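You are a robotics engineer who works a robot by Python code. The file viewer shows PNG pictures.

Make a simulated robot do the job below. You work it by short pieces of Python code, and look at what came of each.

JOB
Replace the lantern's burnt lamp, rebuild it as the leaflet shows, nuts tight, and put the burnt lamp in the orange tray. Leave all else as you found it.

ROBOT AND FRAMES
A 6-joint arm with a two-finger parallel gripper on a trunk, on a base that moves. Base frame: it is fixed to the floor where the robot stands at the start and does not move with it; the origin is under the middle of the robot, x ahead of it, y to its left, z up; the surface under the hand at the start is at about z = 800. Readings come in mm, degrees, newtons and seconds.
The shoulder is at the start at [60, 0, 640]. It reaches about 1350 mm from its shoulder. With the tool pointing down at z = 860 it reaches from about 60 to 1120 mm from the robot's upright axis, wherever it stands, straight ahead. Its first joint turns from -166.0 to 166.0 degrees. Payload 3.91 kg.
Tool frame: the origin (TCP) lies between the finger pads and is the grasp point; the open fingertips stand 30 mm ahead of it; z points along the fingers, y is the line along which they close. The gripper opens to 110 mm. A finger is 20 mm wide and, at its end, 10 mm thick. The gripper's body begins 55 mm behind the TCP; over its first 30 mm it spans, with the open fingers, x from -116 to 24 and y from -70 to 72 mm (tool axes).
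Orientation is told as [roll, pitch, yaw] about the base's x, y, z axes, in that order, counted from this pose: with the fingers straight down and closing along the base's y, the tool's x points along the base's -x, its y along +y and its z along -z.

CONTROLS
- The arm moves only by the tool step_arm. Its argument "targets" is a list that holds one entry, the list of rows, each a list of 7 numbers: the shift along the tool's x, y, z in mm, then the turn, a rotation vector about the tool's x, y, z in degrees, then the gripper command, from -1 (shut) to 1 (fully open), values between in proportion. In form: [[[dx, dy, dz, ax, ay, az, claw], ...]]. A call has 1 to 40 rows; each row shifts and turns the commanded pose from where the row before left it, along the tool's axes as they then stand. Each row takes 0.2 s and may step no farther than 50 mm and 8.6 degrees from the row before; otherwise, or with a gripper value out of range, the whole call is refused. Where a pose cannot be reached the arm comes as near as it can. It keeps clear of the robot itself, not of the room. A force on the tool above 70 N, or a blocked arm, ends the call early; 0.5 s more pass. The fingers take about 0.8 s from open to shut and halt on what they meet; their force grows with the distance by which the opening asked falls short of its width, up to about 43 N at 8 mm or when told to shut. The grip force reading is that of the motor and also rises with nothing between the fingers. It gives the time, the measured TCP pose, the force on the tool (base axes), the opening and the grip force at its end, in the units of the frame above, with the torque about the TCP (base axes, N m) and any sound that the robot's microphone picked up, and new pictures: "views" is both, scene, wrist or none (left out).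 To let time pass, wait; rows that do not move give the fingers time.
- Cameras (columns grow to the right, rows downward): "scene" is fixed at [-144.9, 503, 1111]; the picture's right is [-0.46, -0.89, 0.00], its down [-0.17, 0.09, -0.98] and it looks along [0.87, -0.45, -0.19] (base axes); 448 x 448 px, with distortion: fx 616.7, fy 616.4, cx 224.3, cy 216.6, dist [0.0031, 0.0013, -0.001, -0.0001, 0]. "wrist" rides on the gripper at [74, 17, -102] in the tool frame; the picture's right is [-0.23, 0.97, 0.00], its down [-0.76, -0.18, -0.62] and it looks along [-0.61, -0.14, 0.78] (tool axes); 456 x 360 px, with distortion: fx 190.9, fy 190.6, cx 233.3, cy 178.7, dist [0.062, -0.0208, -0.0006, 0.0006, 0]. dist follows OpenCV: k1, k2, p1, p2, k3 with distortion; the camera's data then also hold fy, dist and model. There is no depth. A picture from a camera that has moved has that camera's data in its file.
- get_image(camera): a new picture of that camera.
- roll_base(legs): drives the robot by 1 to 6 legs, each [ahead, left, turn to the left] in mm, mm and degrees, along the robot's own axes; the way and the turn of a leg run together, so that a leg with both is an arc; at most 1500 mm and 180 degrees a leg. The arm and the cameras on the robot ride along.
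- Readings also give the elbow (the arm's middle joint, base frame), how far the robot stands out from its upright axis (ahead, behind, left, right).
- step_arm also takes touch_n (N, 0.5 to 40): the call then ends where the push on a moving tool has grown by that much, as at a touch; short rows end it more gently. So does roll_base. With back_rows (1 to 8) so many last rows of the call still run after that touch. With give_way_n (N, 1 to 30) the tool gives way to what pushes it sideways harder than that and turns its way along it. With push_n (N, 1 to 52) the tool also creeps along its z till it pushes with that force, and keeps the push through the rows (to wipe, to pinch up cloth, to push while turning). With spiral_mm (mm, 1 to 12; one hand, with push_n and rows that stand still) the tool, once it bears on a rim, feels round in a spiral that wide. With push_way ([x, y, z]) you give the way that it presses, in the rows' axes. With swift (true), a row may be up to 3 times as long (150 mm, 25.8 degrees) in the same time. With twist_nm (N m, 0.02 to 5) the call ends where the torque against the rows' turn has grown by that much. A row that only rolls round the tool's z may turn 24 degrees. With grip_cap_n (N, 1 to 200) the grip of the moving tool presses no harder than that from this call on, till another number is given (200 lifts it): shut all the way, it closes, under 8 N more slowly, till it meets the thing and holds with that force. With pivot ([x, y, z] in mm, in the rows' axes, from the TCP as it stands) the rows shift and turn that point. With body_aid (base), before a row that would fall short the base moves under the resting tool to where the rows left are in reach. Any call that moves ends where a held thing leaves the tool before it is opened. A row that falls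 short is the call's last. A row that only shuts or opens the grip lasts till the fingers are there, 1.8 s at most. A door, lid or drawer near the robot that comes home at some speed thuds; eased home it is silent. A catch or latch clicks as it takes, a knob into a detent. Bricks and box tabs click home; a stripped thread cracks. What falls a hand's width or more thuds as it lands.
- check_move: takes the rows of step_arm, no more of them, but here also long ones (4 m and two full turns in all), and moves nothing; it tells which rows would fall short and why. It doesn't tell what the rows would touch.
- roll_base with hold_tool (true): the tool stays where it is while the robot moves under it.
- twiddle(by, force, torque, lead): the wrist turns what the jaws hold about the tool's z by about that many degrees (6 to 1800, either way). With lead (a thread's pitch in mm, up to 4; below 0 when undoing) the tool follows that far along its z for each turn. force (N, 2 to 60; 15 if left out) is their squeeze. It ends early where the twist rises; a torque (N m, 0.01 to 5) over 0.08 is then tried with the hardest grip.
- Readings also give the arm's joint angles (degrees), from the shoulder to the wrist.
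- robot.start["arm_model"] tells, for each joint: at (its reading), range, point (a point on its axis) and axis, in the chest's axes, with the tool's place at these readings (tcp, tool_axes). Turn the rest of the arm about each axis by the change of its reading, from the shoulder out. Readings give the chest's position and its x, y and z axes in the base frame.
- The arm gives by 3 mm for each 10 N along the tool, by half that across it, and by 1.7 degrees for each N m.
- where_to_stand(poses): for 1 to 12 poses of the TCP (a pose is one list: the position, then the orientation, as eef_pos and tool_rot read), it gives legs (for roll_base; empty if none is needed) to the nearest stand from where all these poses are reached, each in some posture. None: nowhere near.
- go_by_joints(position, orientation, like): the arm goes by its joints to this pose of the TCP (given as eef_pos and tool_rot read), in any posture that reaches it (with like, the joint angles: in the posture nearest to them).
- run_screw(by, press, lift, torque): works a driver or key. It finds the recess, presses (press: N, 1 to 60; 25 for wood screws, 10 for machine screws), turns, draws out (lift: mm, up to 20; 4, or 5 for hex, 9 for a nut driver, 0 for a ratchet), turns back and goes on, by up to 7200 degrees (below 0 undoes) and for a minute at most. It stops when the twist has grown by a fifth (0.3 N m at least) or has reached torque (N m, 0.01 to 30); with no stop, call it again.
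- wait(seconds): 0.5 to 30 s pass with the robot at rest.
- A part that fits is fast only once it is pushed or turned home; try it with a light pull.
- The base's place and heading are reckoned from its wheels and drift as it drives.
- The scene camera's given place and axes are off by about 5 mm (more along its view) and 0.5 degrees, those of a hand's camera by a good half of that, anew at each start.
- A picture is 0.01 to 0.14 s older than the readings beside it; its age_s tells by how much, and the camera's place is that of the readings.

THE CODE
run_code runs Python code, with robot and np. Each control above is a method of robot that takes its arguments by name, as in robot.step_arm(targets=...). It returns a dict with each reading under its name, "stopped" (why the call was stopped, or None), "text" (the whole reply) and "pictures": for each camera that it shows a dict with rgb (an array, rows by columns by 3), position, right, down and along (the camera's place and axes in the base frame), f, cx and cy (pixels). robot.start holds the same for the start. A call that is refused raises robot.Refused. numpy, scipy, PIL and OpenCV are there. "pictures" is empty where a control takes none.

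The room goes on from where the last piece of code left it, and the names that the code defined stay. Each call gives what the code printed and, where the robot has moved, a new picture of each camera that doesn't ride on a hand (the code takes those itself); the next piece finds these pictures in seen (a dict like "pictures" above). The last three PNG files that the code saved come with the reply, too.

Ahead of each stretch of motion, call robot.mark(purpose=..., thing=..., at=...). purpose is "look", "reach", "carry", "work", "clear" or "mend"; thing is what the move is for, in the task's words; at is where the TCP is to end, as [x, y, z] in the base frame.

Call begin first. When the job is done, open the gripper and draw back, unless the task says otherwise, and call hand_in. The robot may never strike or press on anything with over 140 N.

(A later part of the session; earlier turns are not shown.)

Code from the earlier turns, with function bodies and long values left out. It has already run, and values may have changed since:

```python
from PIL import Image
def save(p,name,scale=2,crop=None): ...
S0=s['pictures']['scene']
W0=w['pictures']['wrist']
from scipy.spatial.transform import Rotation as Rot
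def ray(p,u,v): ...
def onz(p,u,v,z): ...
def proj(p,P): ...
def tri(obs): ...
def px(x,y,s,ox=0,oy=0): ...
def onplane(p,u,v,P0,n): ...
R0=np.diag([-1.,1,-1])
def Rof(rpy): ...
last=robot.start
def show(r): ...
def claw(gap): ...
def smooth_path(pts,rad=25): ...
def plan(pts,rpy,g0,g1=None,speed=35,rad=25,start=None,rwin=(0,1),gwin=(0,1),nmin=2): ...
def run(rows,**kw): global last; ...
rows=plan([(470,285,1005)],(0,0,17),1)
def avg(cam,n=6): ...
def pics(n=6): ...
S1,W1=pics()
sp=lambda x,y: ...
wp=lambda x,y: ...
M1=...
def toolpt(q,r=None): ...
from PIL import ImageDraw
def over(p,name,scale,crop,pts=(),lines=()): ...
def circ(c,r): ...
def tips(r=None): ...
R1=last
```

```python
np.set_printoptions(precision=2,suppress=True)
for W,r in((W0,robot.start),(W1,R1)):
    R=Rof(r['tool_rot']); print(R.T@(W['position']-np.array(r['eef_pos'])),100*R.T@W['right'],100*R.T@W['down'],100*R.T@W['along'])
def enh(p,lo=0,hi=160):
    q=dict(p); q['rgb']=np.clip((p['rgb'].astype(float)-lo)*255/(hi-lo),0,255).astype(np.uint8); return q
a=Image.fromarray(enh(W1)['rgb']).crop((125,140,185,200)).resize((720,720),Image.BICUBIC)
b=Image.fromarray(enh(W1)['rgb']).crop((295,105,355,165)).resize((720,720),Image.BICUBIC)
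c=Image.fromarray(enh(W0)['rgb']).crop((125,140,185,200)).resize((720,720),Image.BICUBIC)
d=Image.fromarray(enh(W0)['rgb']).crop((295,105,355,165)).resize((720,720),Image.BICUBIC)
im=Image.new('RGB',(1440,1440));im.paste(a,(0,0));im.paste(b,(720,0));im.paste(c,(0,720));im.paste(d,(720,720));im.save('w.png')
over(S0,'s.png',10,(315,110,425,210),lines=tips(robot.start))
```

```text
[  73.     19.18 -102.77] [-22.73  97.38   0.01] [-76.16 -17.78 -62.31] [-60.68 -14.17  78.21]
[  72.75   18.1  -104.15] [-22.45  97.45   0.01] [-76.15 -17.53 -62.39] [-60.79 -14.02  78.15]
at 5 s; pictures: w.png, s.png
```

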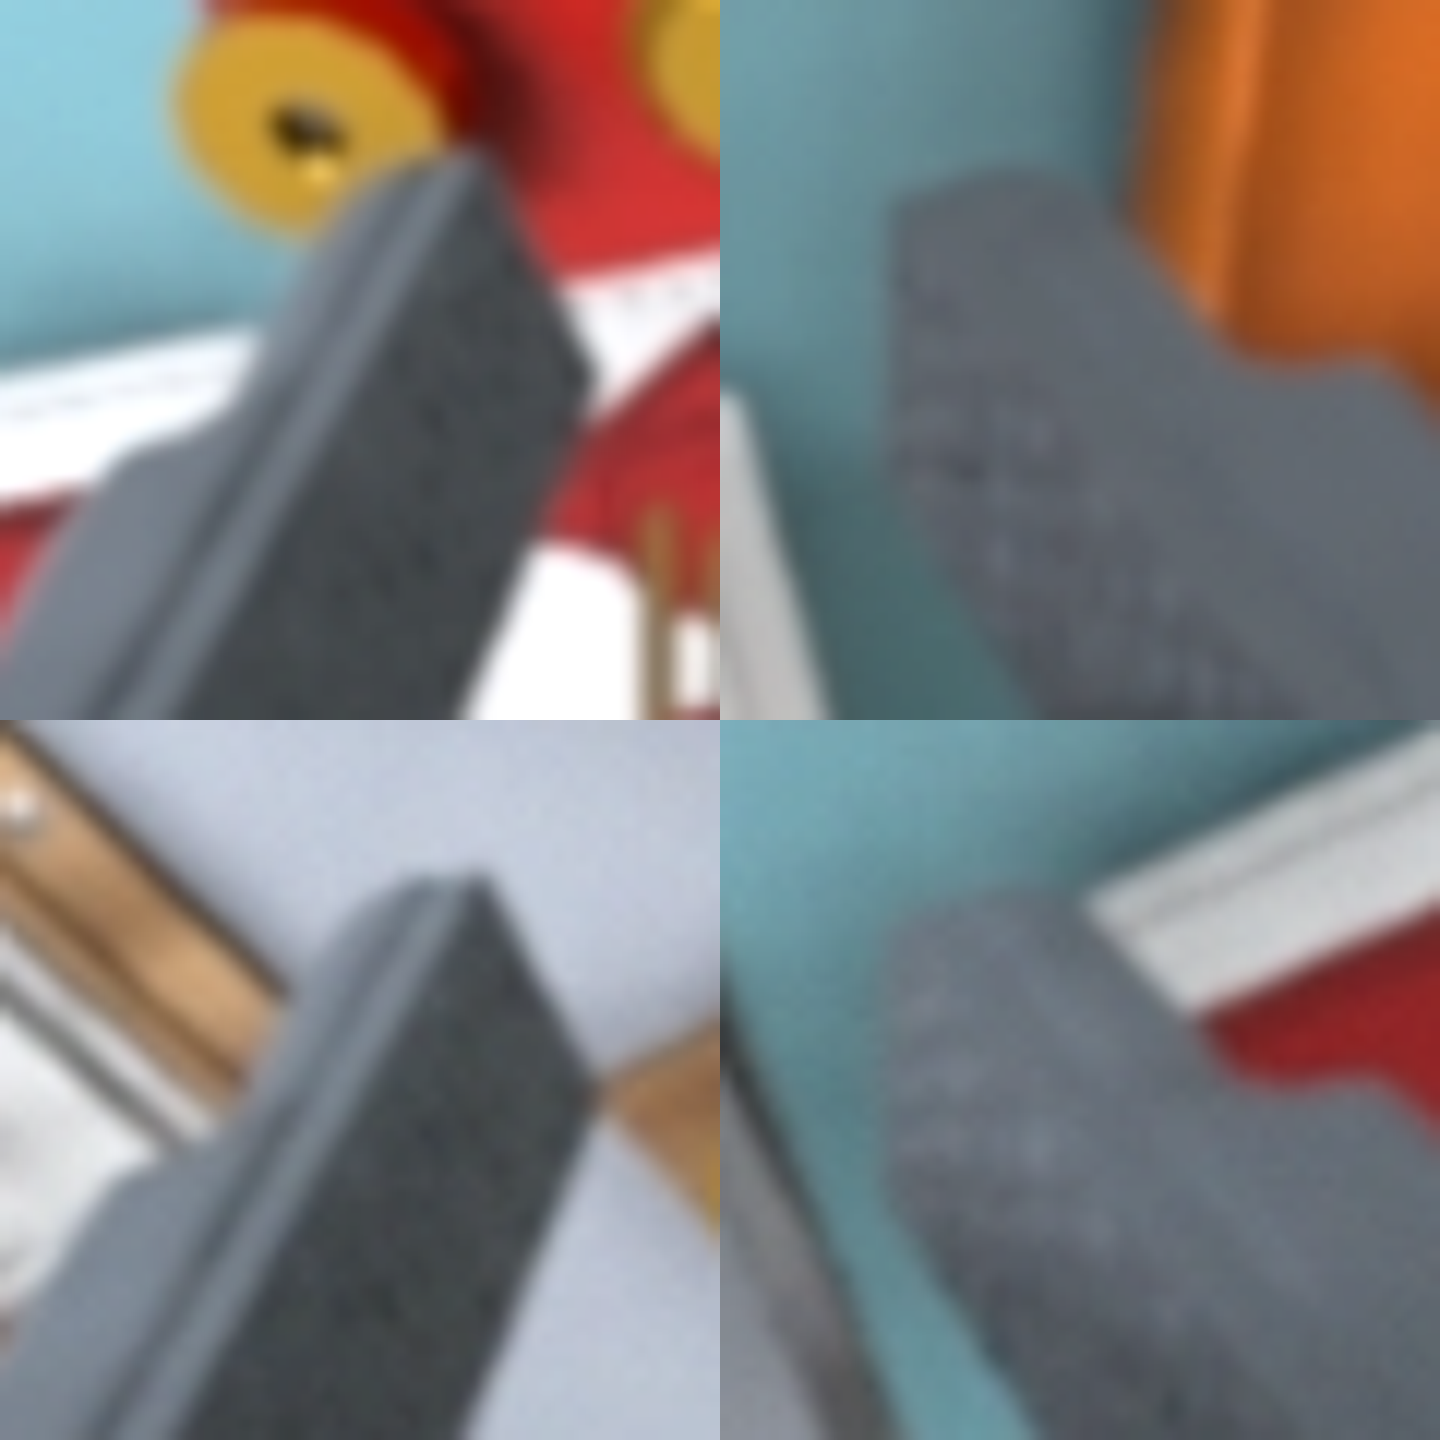

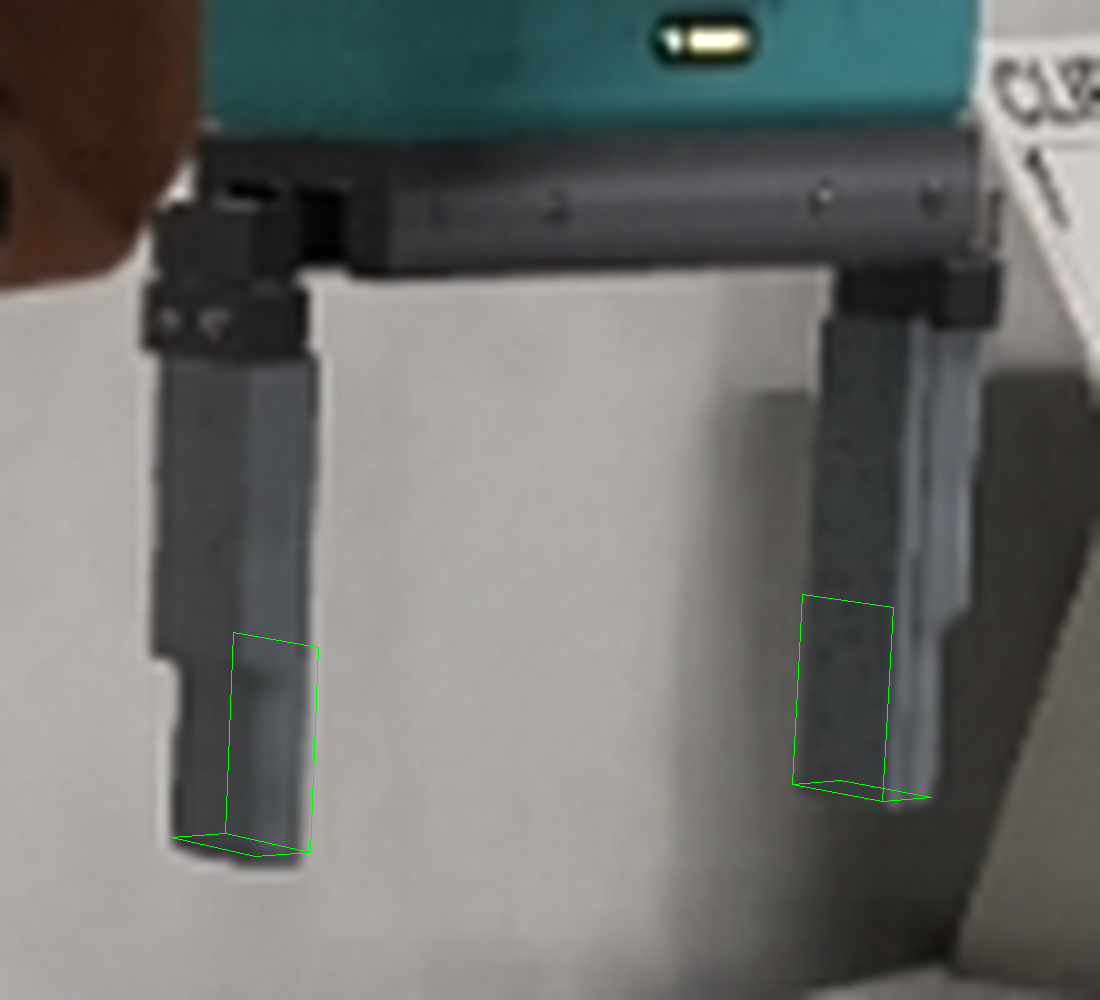

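```python
from scipy.optimize import least_squares
g=robot.get_image(camera='wrist'); print(g['text'])
CT=np.array([74,17,-102.]); 
CA=np.array([[-.2259,.9742,0.0001],[-.7615,-.1765,-.6235],[-.6073,-.1410,.7818]]).T  # cam axes in tool
u_,_,v_=np.linalg.svd(CA);CA=u_@v_
def camtool(W):
    A=np.stack([W['right'],W['down'],W['along']],1); u,_,v=np.linalg.svd(A);A=u@v
    R=A@CA.T; return np.array(W['position'])-R@CT,R
def corr(p,x,wrist):
    q=dict(p); A=np.stack([p['right'],p['down'],p['along']],1)
    q['position']=np.array(p['position'])+A@x[:3]; A=A@Rot.from_rotvec(np.radians(x[3:6])).as_matrix()
    q['right'],q['down'],q['along']=A.T; return q
isw=lambda p:p['f']<300
OBS={n:[sp(*a),wp(*b)] for n,(a,b) in M1.items()}
OBS['wheel']=[(S0,*px(974,725,2.5)),(W0,*px(516,234,2.5))]
OBS['blue']=[(S0,*px(805,678,2.5)),(W0,*px(643,379,2.5)),(W1,*px(82,567,3))]
OBS['yel']=[(S0,*px(913,646,2.5)),(W0,*px(489,452,2.5))]
# finger obs: (cam, wrist pic for tool pose, gap, sx, sy, u, v)
FO=[(W1,W1,109.8,1,-1,*px(482,148,12,125,140)),(W1,W1,109.8,-1,-1,*px(603,368,12,125,140)),
    (W1,W1,109.8,1,1,*px(888-720,205,12,295,105)),(W1,W1,109.8,-1,1,*px(886-720,478,12,295,105)),
    (S1,W1,109.8,1,-1,*px(955,733,8,70,130)),(S1,W1,109.8,-1,-1,*px(862,714,8,70,130)),(S1,W1,109.8,1,1,*px(267,862,8,70,130)),
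    (S0,W0,109.8,1,-1,*px(888,808,10,315,110)),(S0,W0,109.8,1,1,*px(301,865,10,315,110))]
XS=np.zeros(6);XW=np.zeros(6)
def BA(verbose=True):
    global XS,XW,PT,FG
    names=list(OBS); P0=np.array([tri(OBS[n])[0] for n in names])
    def res(x):
        xs,xw,fg=x[:6],x[6:12],x[12:15];P=x[15:].reshape(-1,3);r=[]
        r+=list(xs/np.array([4,4,7,.4,.4,.4]))+list(xw/np.array([2.5,2.5,3.5,.3,.3,.3]))+list(fg/np.array([1.5,.7,.7]))
        cache={}
        def C(p):
            if id(p) not in cache: cache[id(p)]=corr(p,xw if isw(p) else xs,0)
            return cache[id(p)]
        for n,Q in zip(names,P):
            for p,u,v in OBS[n]: r+=list((proj(C(p),Q)[0]-(u,v))/.6)
        for p,W,gp,sx,sy,u,v in FO:
            t,R=camtool(W);Q=t+R@np.array([sx*(10+fg[1]),sy*(gp/2+fg[0]),30+fg[2]]); r+=list((proj(C(p),Q)[0]-(u,v))/.5)
        return np.array(r)
    o=least_squares(res,np.r_[np.zeros(15),P0.ravel()],loss='soft_l1',f_scale=1.5)
    XS,XW,FG=o.x[:6],o.x[6:12],o.x[12:15];PT=dict(zip(names,o.x[15:].reshape(-1,3)))
    print('XS',XS,'XW',XW,'FG',FG,'rms',np.sqrt(np.mean(o.fun**2)),'max',np.abs(o.fun).max())
    if verbose:
        for n in names: print(n,PT[n])
BA()
C=lambda p:corr(p,XW if isw(p) else XS,0)
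print(camtool(W1)[0]-R1['eef_pos'],camtool(W0)[0]-robot.start['eef_pos'])
```

```text
taken
XS [-0.49 -1.52  2.11  0.08 -0.08  0.15] XW [-1.48  1.04 -2.01 -0.03  0.01  0.02] FG [ 1.12 -0.48  0.15] rms 0.34238501613671746 max 1.5773377262099095
nutL [484.51 282.17 919.28]
nutR [510.47 194.37 919.77]
knob [496.84 238.67 925.92]
lidFL [451.54 285.07 904.07]
lidFR [486.19 174.4  904.06]
lidBL [508.61 302.16 904.  ]
scrFL [447.65 299.17 807.53]
scrBL [506.88 316.51 806.97]
redFL [448.71 281.6  817.82]
redFR [482.06 173.86 817.68]
bFL [432.33 301.26 806.26]
bFR [478.42 148.96 805.86]
bBL [517.13 327.   806.62]
wheel [ 568.06 -152.03  813.12]
blue [670.97 -95.96 825.37]
yel [ 708.25 -218.92  823.34]
[0.93 1.53 2.18] [0.93 2.09 0.73]
at 5 s; pictures: none, as the robot has not moved
```

```python
robot.mark(purpose='reach',thing='left nut of the lantern',at=[484,281,938])
run(plan([(484,281,957)],(0,0,17),1,claw(40),speed=15))
R2=last
S2,W2=pics(); t,R=camtool(W2); print(t,t-last['eef_pos'],Rot.from_matrix(R@R0).as_euler('xyz',degrees=True))
over(C(W2),'w.png',7,(95,70,295,220),lines=[circ(PT['nutL'],13),circ(PT['nutR'],13),circ(PT['knob'],9)],pts=list(PT.values())[:13])
save(S2,'s.png',8,(100,200,260,330))
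```

```text
t 6.3 pos [483.7, 281.0, 958.6] rot [-0.1, -0.3, 17.1] F [-0.4, 0.2, -0.2] T [0.04, 0.02, 0.0] gap 39.4 gf 0.1 stop None
[483.76 282.48 958.72] [0.06 1.48 0.12] [-0.13 -0.14 16.81]
at 6 s; pictures: scene, w.png, s.png
```

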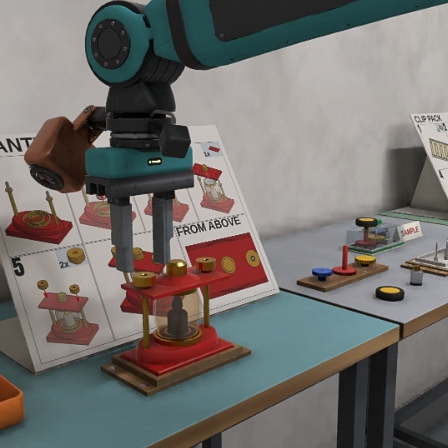

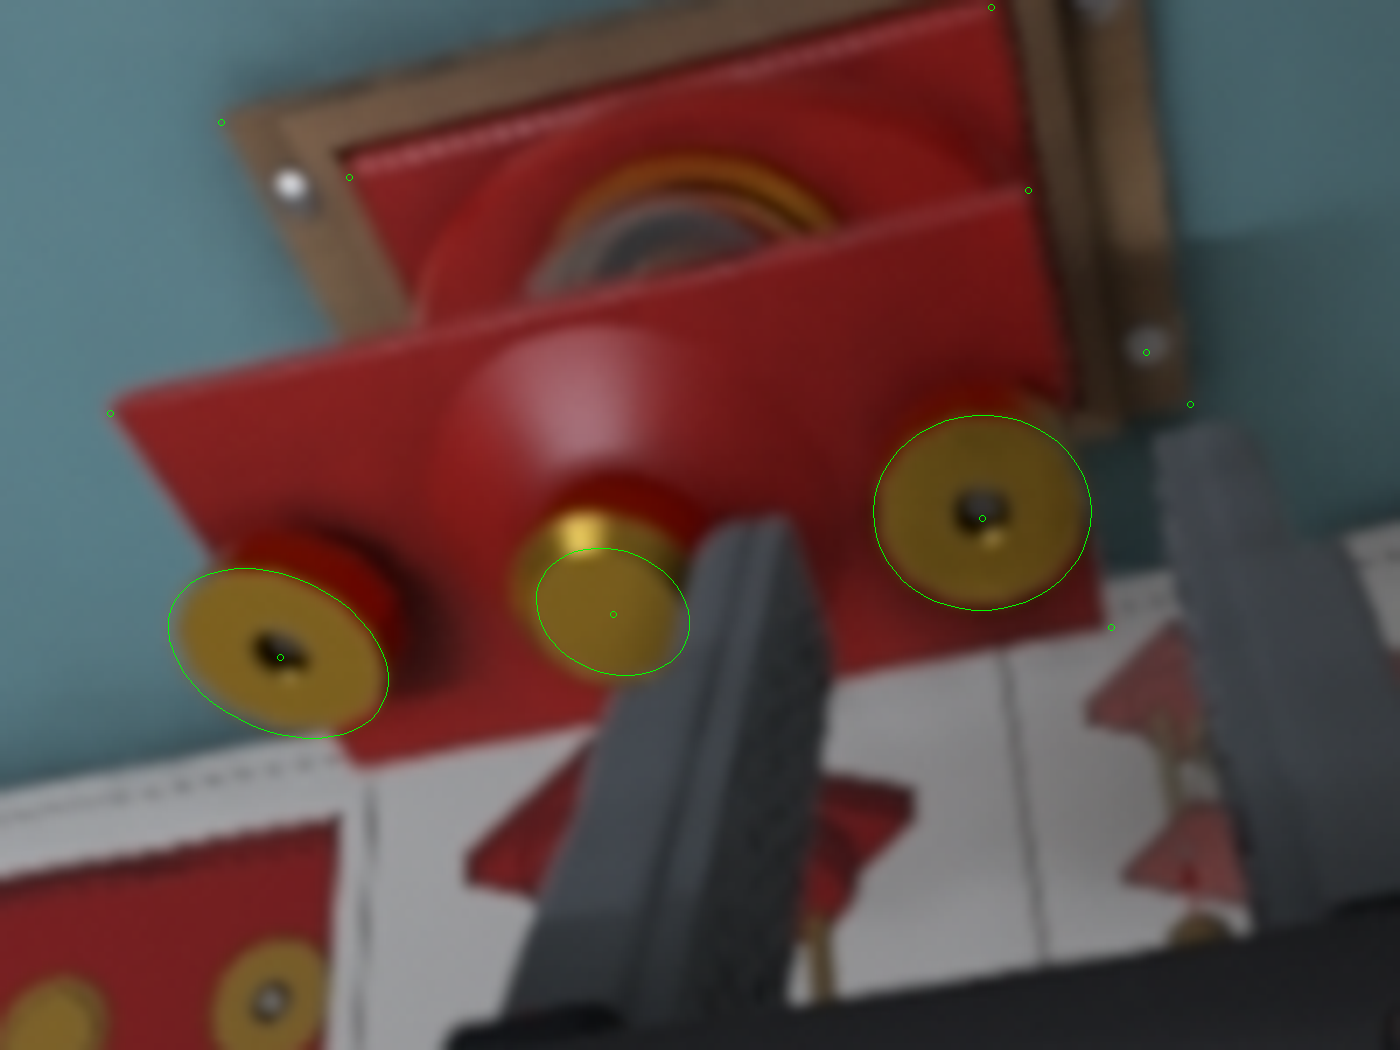

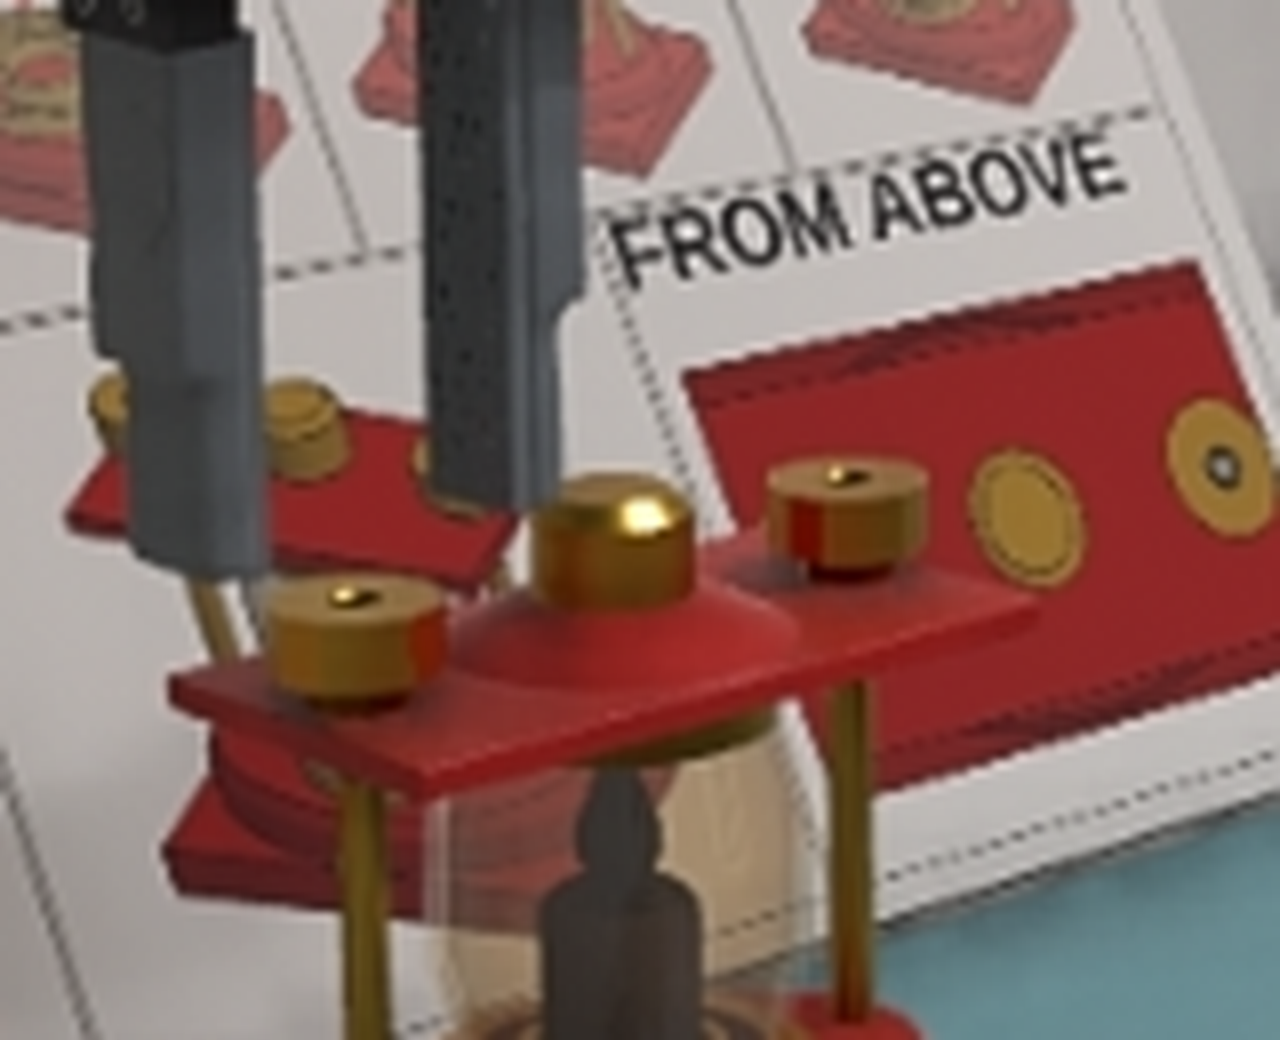

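```python
OFF=np.array([.6,1.7,1.0])
def pose():
    W=robot.get_image(camera='wrist')['pictures']['wrist']; t,R=camtool(W)
    Rm=Rot.from_matrix([R@R0,Rof(last['tool_rot'])@R0]).mean()
    return (t+np.array(last['eef_pos'])+OFF)/2,Rm.as_euler('xyz',degrees=True)
def go(pts,rpy,g0,g1=None,kw={},**k):
    return run(plan(pts,rpy,g0,g1,start=pose(),**k),**kw)
print(pose())
go([(484.0,282.2,940)],(0,0,17),claw(40),claw(33),speed=10,gwin=(0,.4))
print(pose())
S3,W3=pics(); R3=last
robot.mark(purpose='work',thing='left nut of the lantern',at=[484,282,942])
last=robot.twiddle(by=-360,force=20,torque=0.8,lead=-1.5); print(last['text'])
S4,W4=pics(); print(pose())
def side(ps,name,scale,crop):
    ims=[Image.fromarray(p['rgb']).crop(crop) for p in ps]; w,h=ims[0].size; w,h=int(w*scale),int(h*scale)
    im=Image.new('RGB',(w*len(ims),h))
    for i,a in enumerate(ims): im.paste(a.resize((w,h),Image.LANCZOS),(i*w,0))
    im.save(name)
side([S3,S4],'s.png',8,(105,240,195,320)); side([W3,W4],'w.png',5,(160,90,310,220))
```

```text
(array([484.03, 282.59, 959.16]), array([-0.11, -0.22, 16.95]))
t 7.3 pos [483.7, 280.3, 939.1] rot [-0.2, -0.2, 17.1] F [-1.6, 0.0, 0.2] T [0.0, -0.01, -0.03] gap 32.8 gf 0.0 stop None
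(array([484.64, 281.92, 940.75]), array([-0.21, -0.19, 16.95]))
clock: 32.3
eef_pos: [484.1, 279.3, 942.0]
tool_rot: [0.0, 0.1, 17.0]
contact_force: [-0.2, 0.3, 0.5]
mean force: [-0.2, -0.16, -0.85]
torque: [-0.02, 0.0, 0.0]
finger_gap: 36.4
gripper_force: 0.0
joint angles: [-33.6, -7.9, 0.0, 111.6, -0.1, 76.2, 16.6]
elbow: [29.3, -16.4, 1236.1]
robot x, y, heading: [-5.2, -0.5, 0.1]
stands out: [600.0, 305.0, 396.0, 305.0]
chest position: [60.6, 0.2, 639.5]
chest axes: [[1.0, 0.0, -0.0021], [0.0, 1.0, -0.0008], [0.0021, 0.0008, 1.0]]
fingers rolled: -360.0
strokes: 4
(array([484.97, 281.1 , 942.83]), array([-0.09,  0.05, 16.98]))
at 32 s; pictures: scene, s.png, w.png
```

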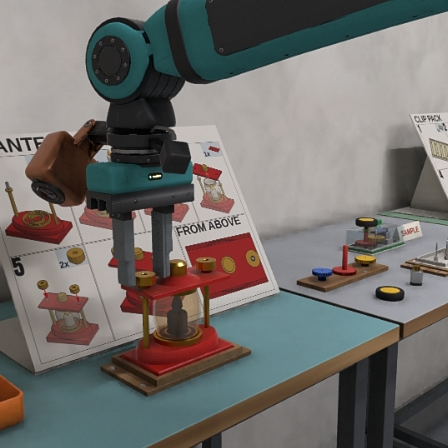

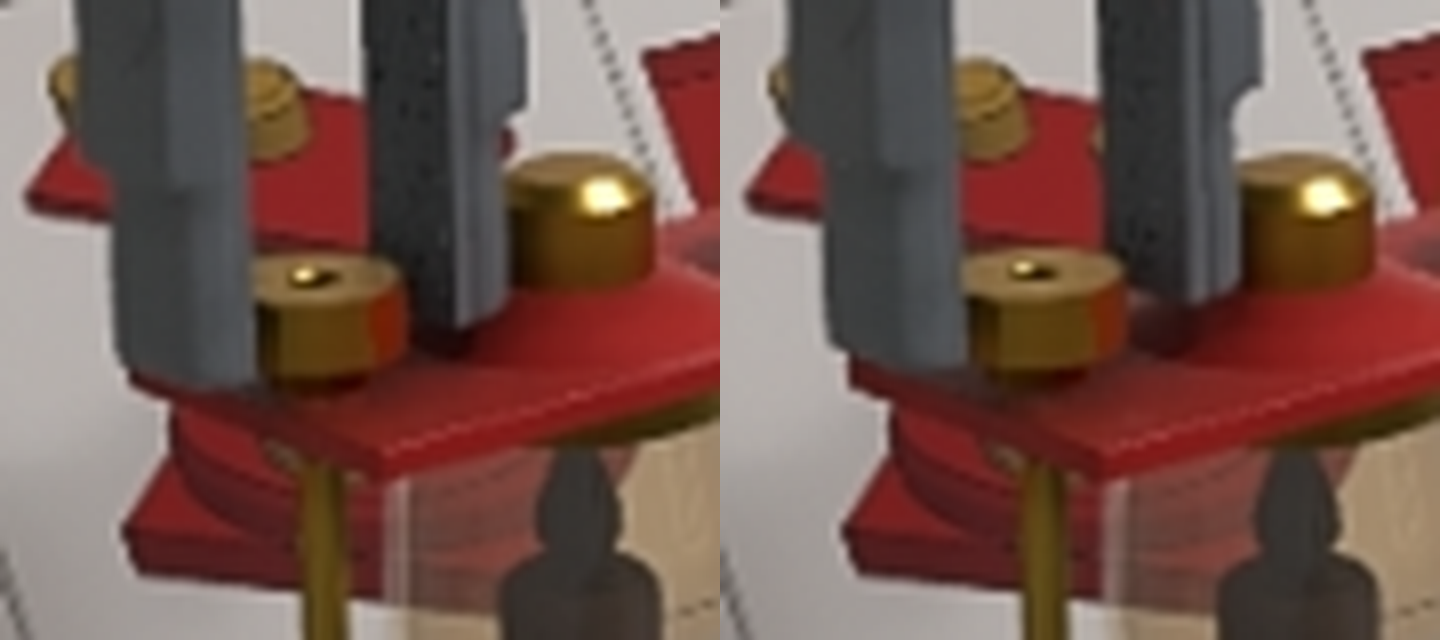

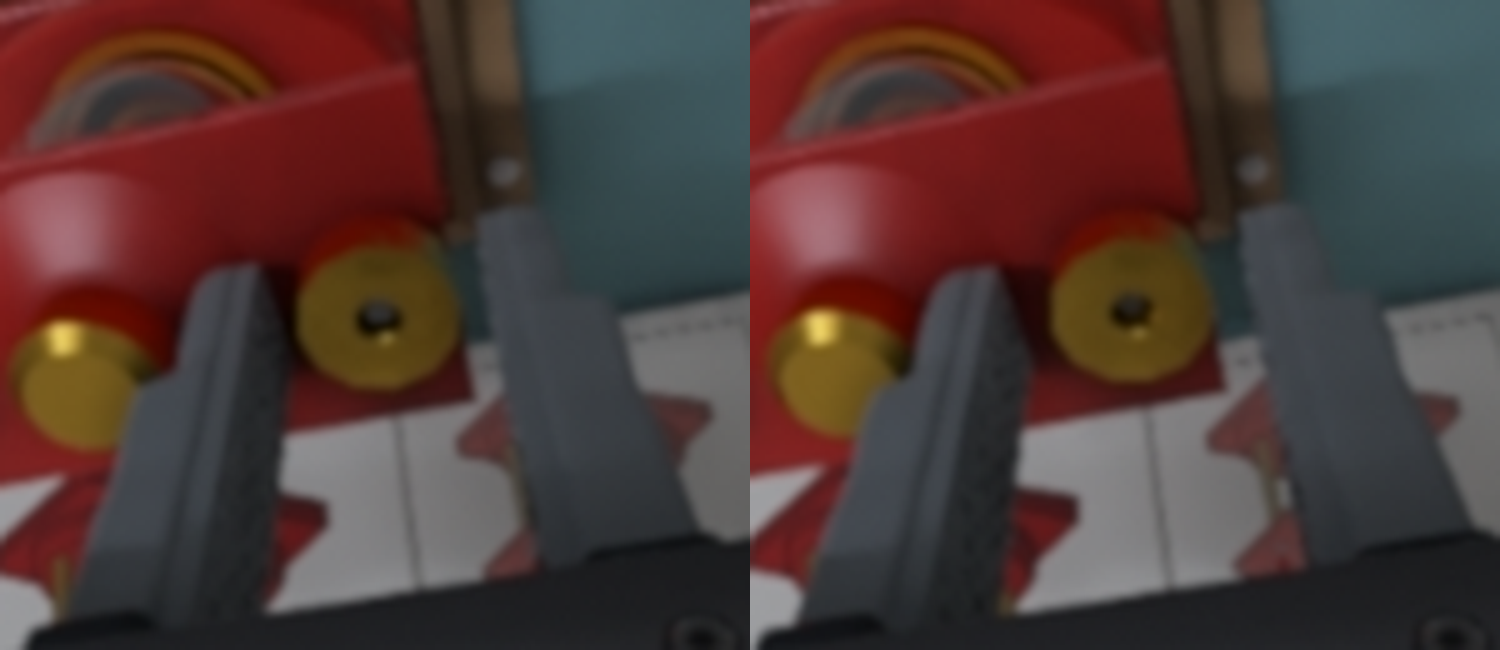

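```python
last=robot.twiddle(by=-1080,force=20,lead=-1.0); print(last['text'])
S5,W5=pics(); print(pose())
side([S3,S5],'s.png',8,(105,240,195,320)); side([W3,W5],'w.png',5,(160,90,310,220))
```

```text
clock: 90.8
eef_pos: [484.5, 280.4, 946.4]
tool_rot: [-0.8, -0.3, 16.7]
contact_force: [-0.4, 0.6, 1.8]
mean force: [-0.32, 0.07, -1.46]
torque: [0.0, 0.0, -0.02]
finger_gap: 37.5
gripper_force: 0.1
joint angles: [-33.9, -8.1, 0.0, 111.3, -0.9, 76.6, 17.4]
elbow: [30.1, -18.9, 1236.2]
robot x, y, heading: [-5.2, -0.5, 0.1]
stands out: [599.0, 305.0, 397.0, 305.0]
chest position: [60.5, 0.2, 639.5]
chest axes: [[1.0, 0.0, -0.0021], [0.0, 1.0, -0.0008], [0.0021, 0.0008, 1.0]]
fingers rolled: -1080.0
strokes: 8
(array([484.47, 282.21, 947.32]), array([-0.8 , -0.26, 16.69]))
at 91 s; pictures: scene, s.png, w.png
```

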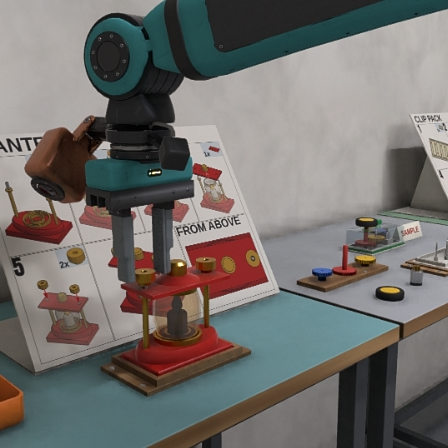

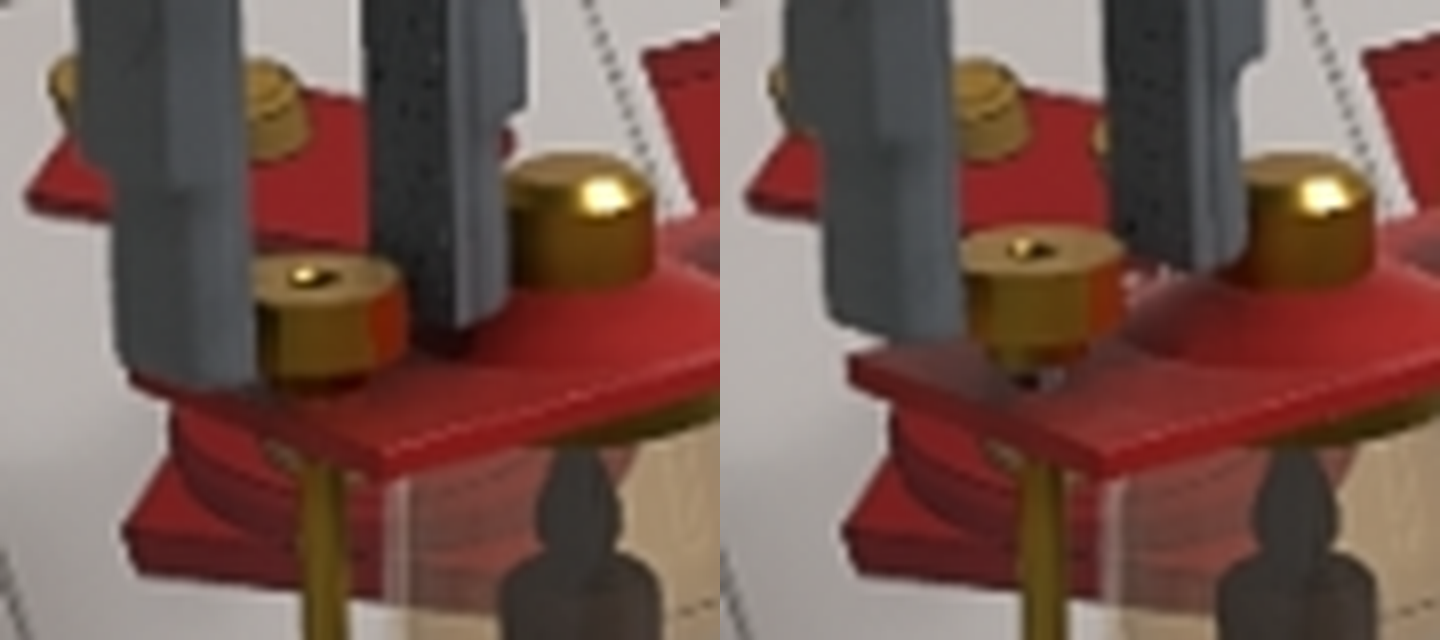

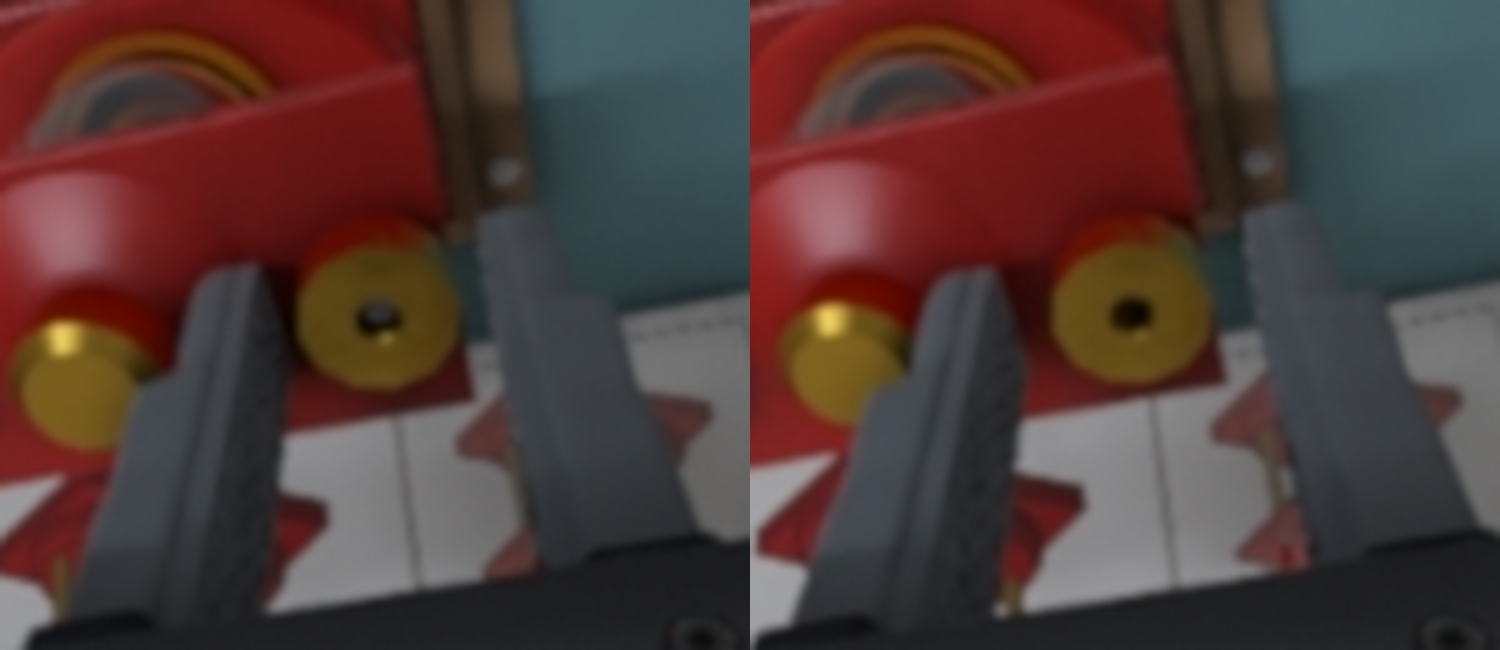

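```python
go([(484.5,282.0,944)],(0,0,17),claw(37.5),speed=10)
last=robot.twiddle(by=-1800,force=20,lead=-1.0); print(last['text'])
S6,W6=pics(); print(pose())
side([S3,S6],'s.png',8,(105,230,195,320)); side([W3,W6],'w.png',5,(160,90,310,220))
```

```text
t 91.6 pos [484.5, 279.9, 942.2] rot [-0.4, -0.1, 17.2] F [-0.3, -0.1, 0.8] T [0.04, -0.03, 0.01] gap 37.5 gf 0.0 stop None
clock: 99.1
eef_pos: [483.5, 278.9, 947.5]
tool_rot: [0.0, 0.1, 176.8]
contact_force: [0.7, 1.3, -1.0]
torque: [0.04, -0.06, 0.02]
finger_gap: 23.7
gripper_force: 16.7
joint angles: [-33.5, -8.2, 0.0, 111.3, -0.1, 76.6, -143.2]
elbow: [27.4, -19.8, 1231.8]
robot x, y, heading: [-5.2, -0.5, 0.1]
stands out: [583.0, 305.0, 344.0, 305.0]
chest position: [60.6, 0.2, 639.5]
chest axes: [[1.0, 0.0, -0.0022], [0.0, 1.0, -0.0008], [0.0022, 0.0008, 1.0]]
fingers rolled: -160.0
strokes: 2
stopped: it has come off its thread and is still held
(array([483.55, 280.53, 948.28]), array([ -0.04,   0.11, 176.79]))
at 99 s; pictures: scene, s.png, w.png
```

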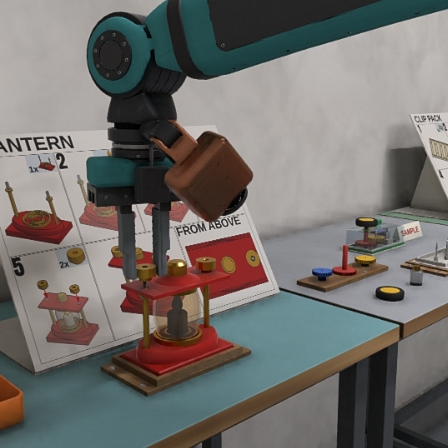

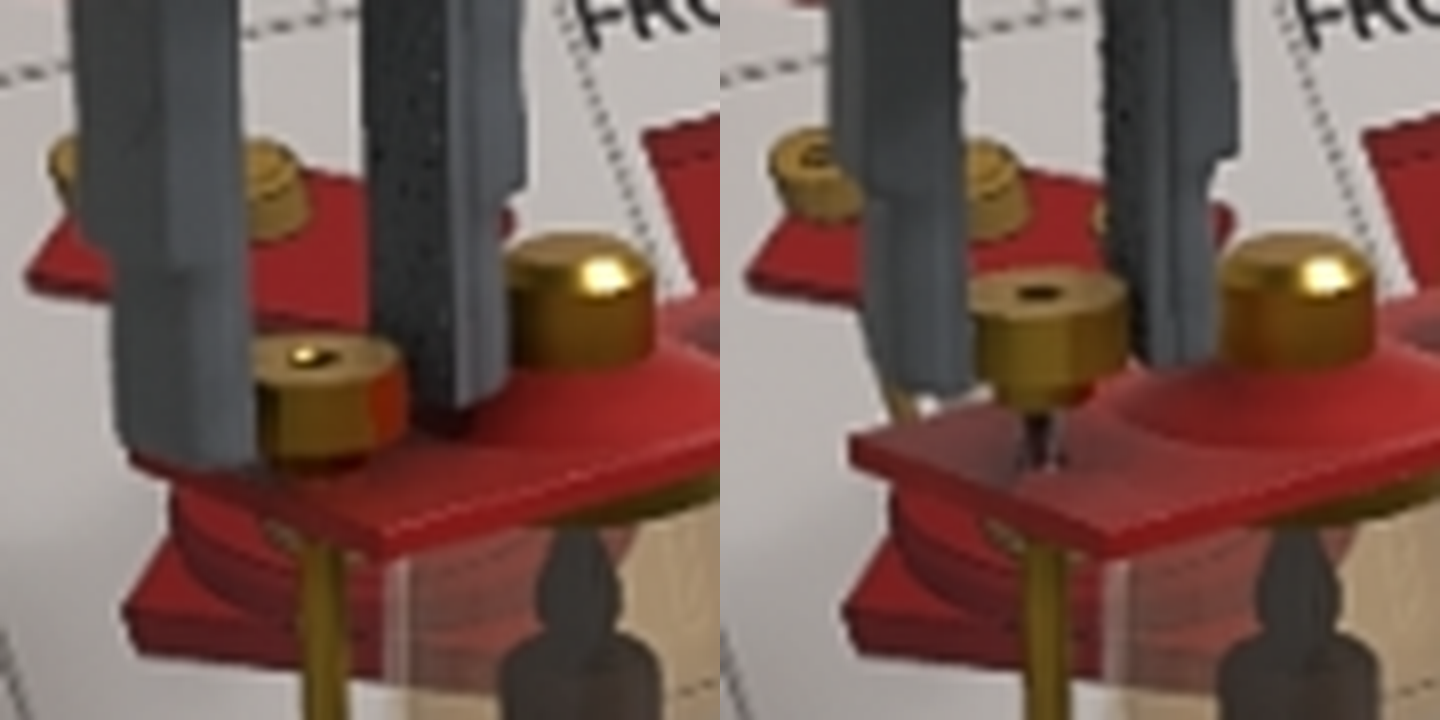

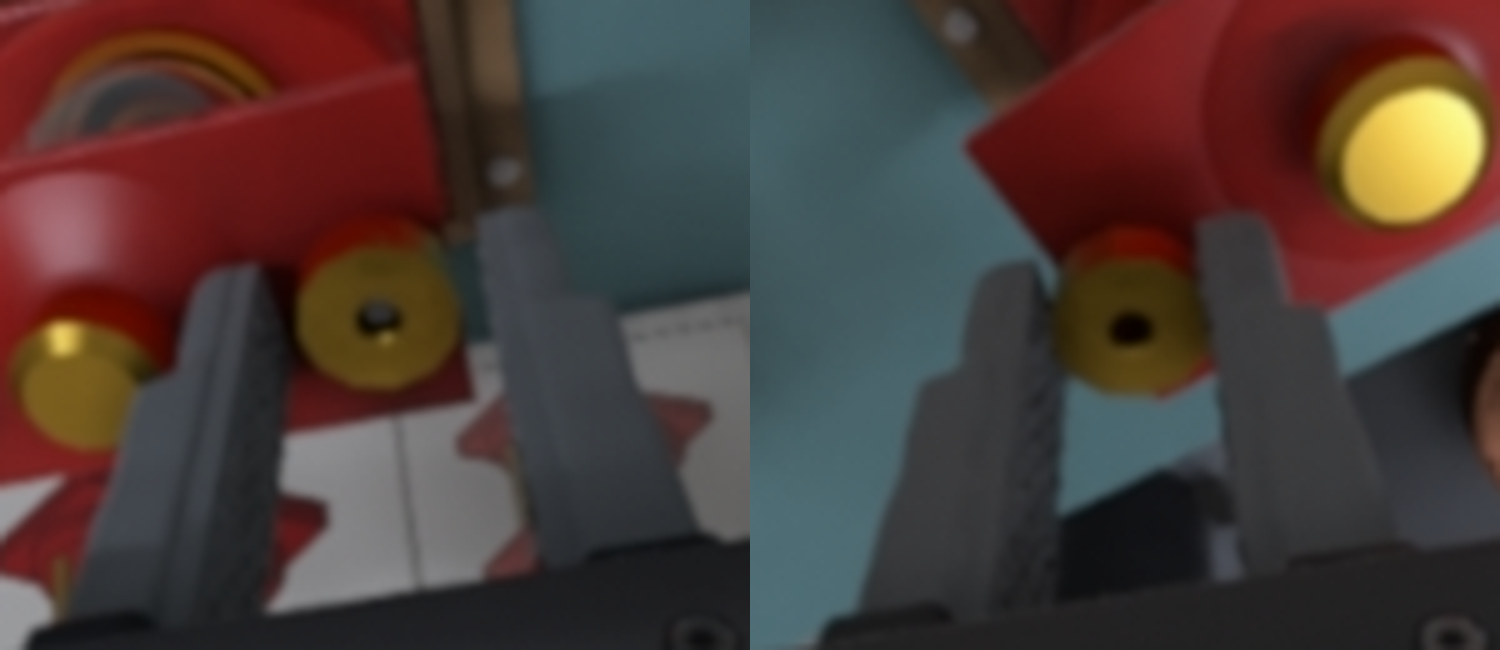

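```python
L0=(PT['nutL']+PT['nutR'])/2; E=PT['nutL']-PT['nutR']; E[2]=0; E/=np.linalg.norm(E); N=np.array([E[1],-E[0],0]); print(L0,E,np.degrees(np.arctan2(N[1],N[0])))
def T(n,e,z): p=L0+n*N+e*E; p[2]=z; return p
def Tinv(p): d=np.array(p)-L0; return np.array([d@N,d@E,p[2]])
PA=T(-50,150,835)
robot.mark(purpose='carry',thing='left nut',at=list(map(float,PA)))
p,_=pose()
go([(p[0],p[1],985),T(-50,150,965),T(-50,150,843)],(0,0,17),-1,rad=[18,50],rwin=(.06,.9),kw=dict(grip_cap_n=20))
S7,W7=pics(); print(pose())
go([T(-50,150,830)],(0,0,17),-1,speed=2.5,kw=dict(touch_n=2.5))
print(pose()); S8,W8=pics()
side([S7,S8],'s.png',6,(20,340,130,448)); save(W8,'w.png',2.5)
```

```text
[497.49 238.27 919.52] [-0.28  0.96  0.  ] 16.473914145724976
t 105.6 pos [407.7, 366.9, 840.9] rot [-0.2, 0.2, 17.2] F [-0.3, -0.4, 0.1] T [0.01, 0.0, 0.01] gap 23.7 gf 16.7 stop None
(array([408.  , 368.24, 841.73]), array([-0.14,  0.24, 17.13]))
t 107.3 pos [406.8, 367.3, 834.9] rot [0.3, 0.0, 16.8] F [-0.8, -0.5, 1.5] T [-0.02, 0.02, 0.02] gap 23.7 gf 16.4 stop stopped in row 6: the force on the tool changed by as much as was asked; the commanded pose now lies on the row's line, as far along as the tool got
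(array([407.53, 368.84, 835.37]), array([ 0.31, -0.01, 16.72]))
at 107 s; pictures: scene, s.png, w.png
```

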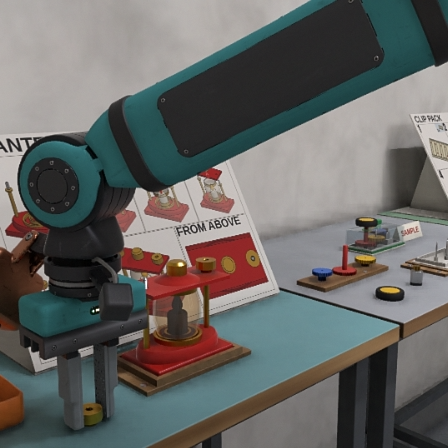

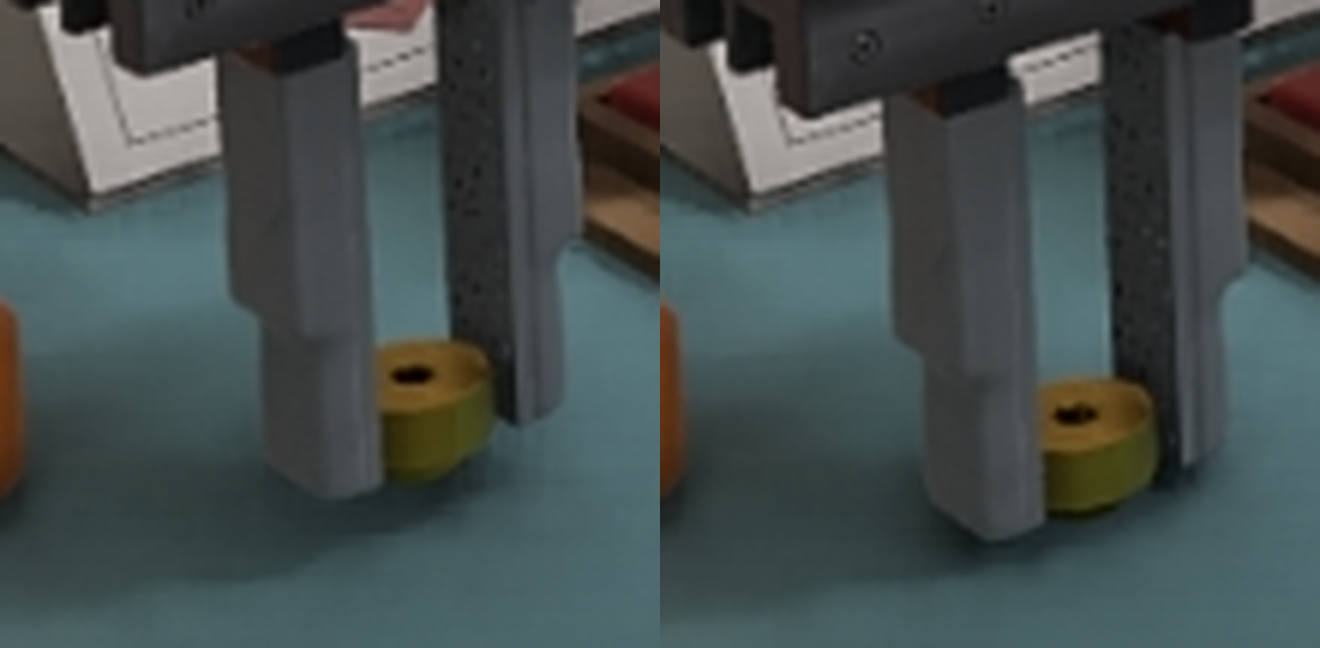

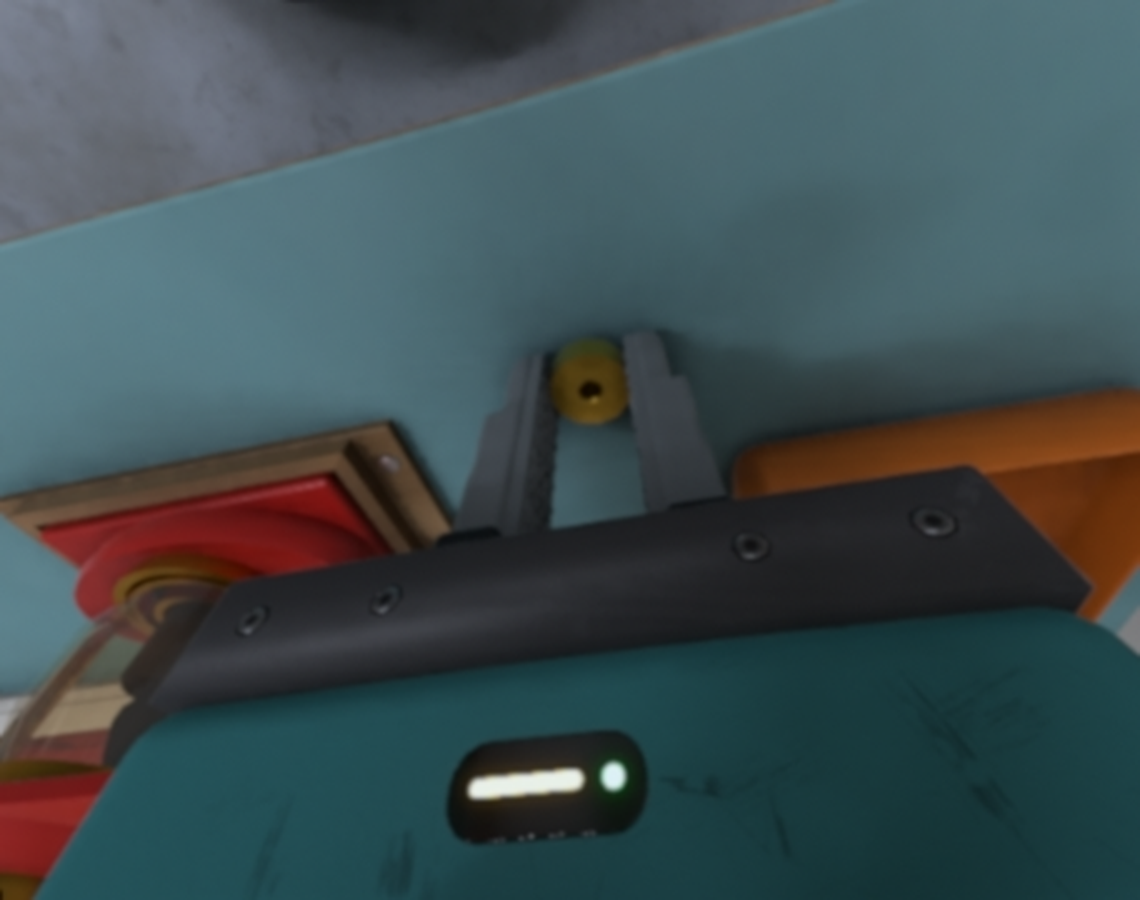

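```python
PA=pose()[0]
robot.mark(purpose='clear',thing='left nut',at=list(map(float,PA)))
run([[0,0,0,0,0,0,claw(34)]])
S9,W9=pics(3)
robot.mark(purpose='reach',thing='right nut of the lantern',at=[510.2,194.2,939])
go([(PA[0],PA[1],975),(510.2,194.2,980),(510.2,194.2,939.5)],(0,0,17),claw(34),rad=[45,22],speed=32)
print(pose()); S10,W10=pics()
save(S10,'s.png',7,(100,220,260,330)); side([W3,W10],'w.png',5,(160,90,310,220))
```

```text
t 108.1 pos [406.4, 367.7, 834.6] rot [0.2, 0.1, 16.8] F [-0.5, -0.5, 0.3] T [0.04, -0.01, -0.02] gap 33.5 gf 0.1 stop None
t 111.6 pos [510.0, 191.7, 939.2] rot [-0.1, -0.3, 17.2] F [0.3, 0.5, -1.2] T [0.01, 0.01, -0.02] gap 33.5 gf 0.0 stop None
(array([511.02, 192.42, 940.2 ]), array([-0.05, -0.3 , 17.13]))
at 112 s; pictures: scene, s.png, w.png
```

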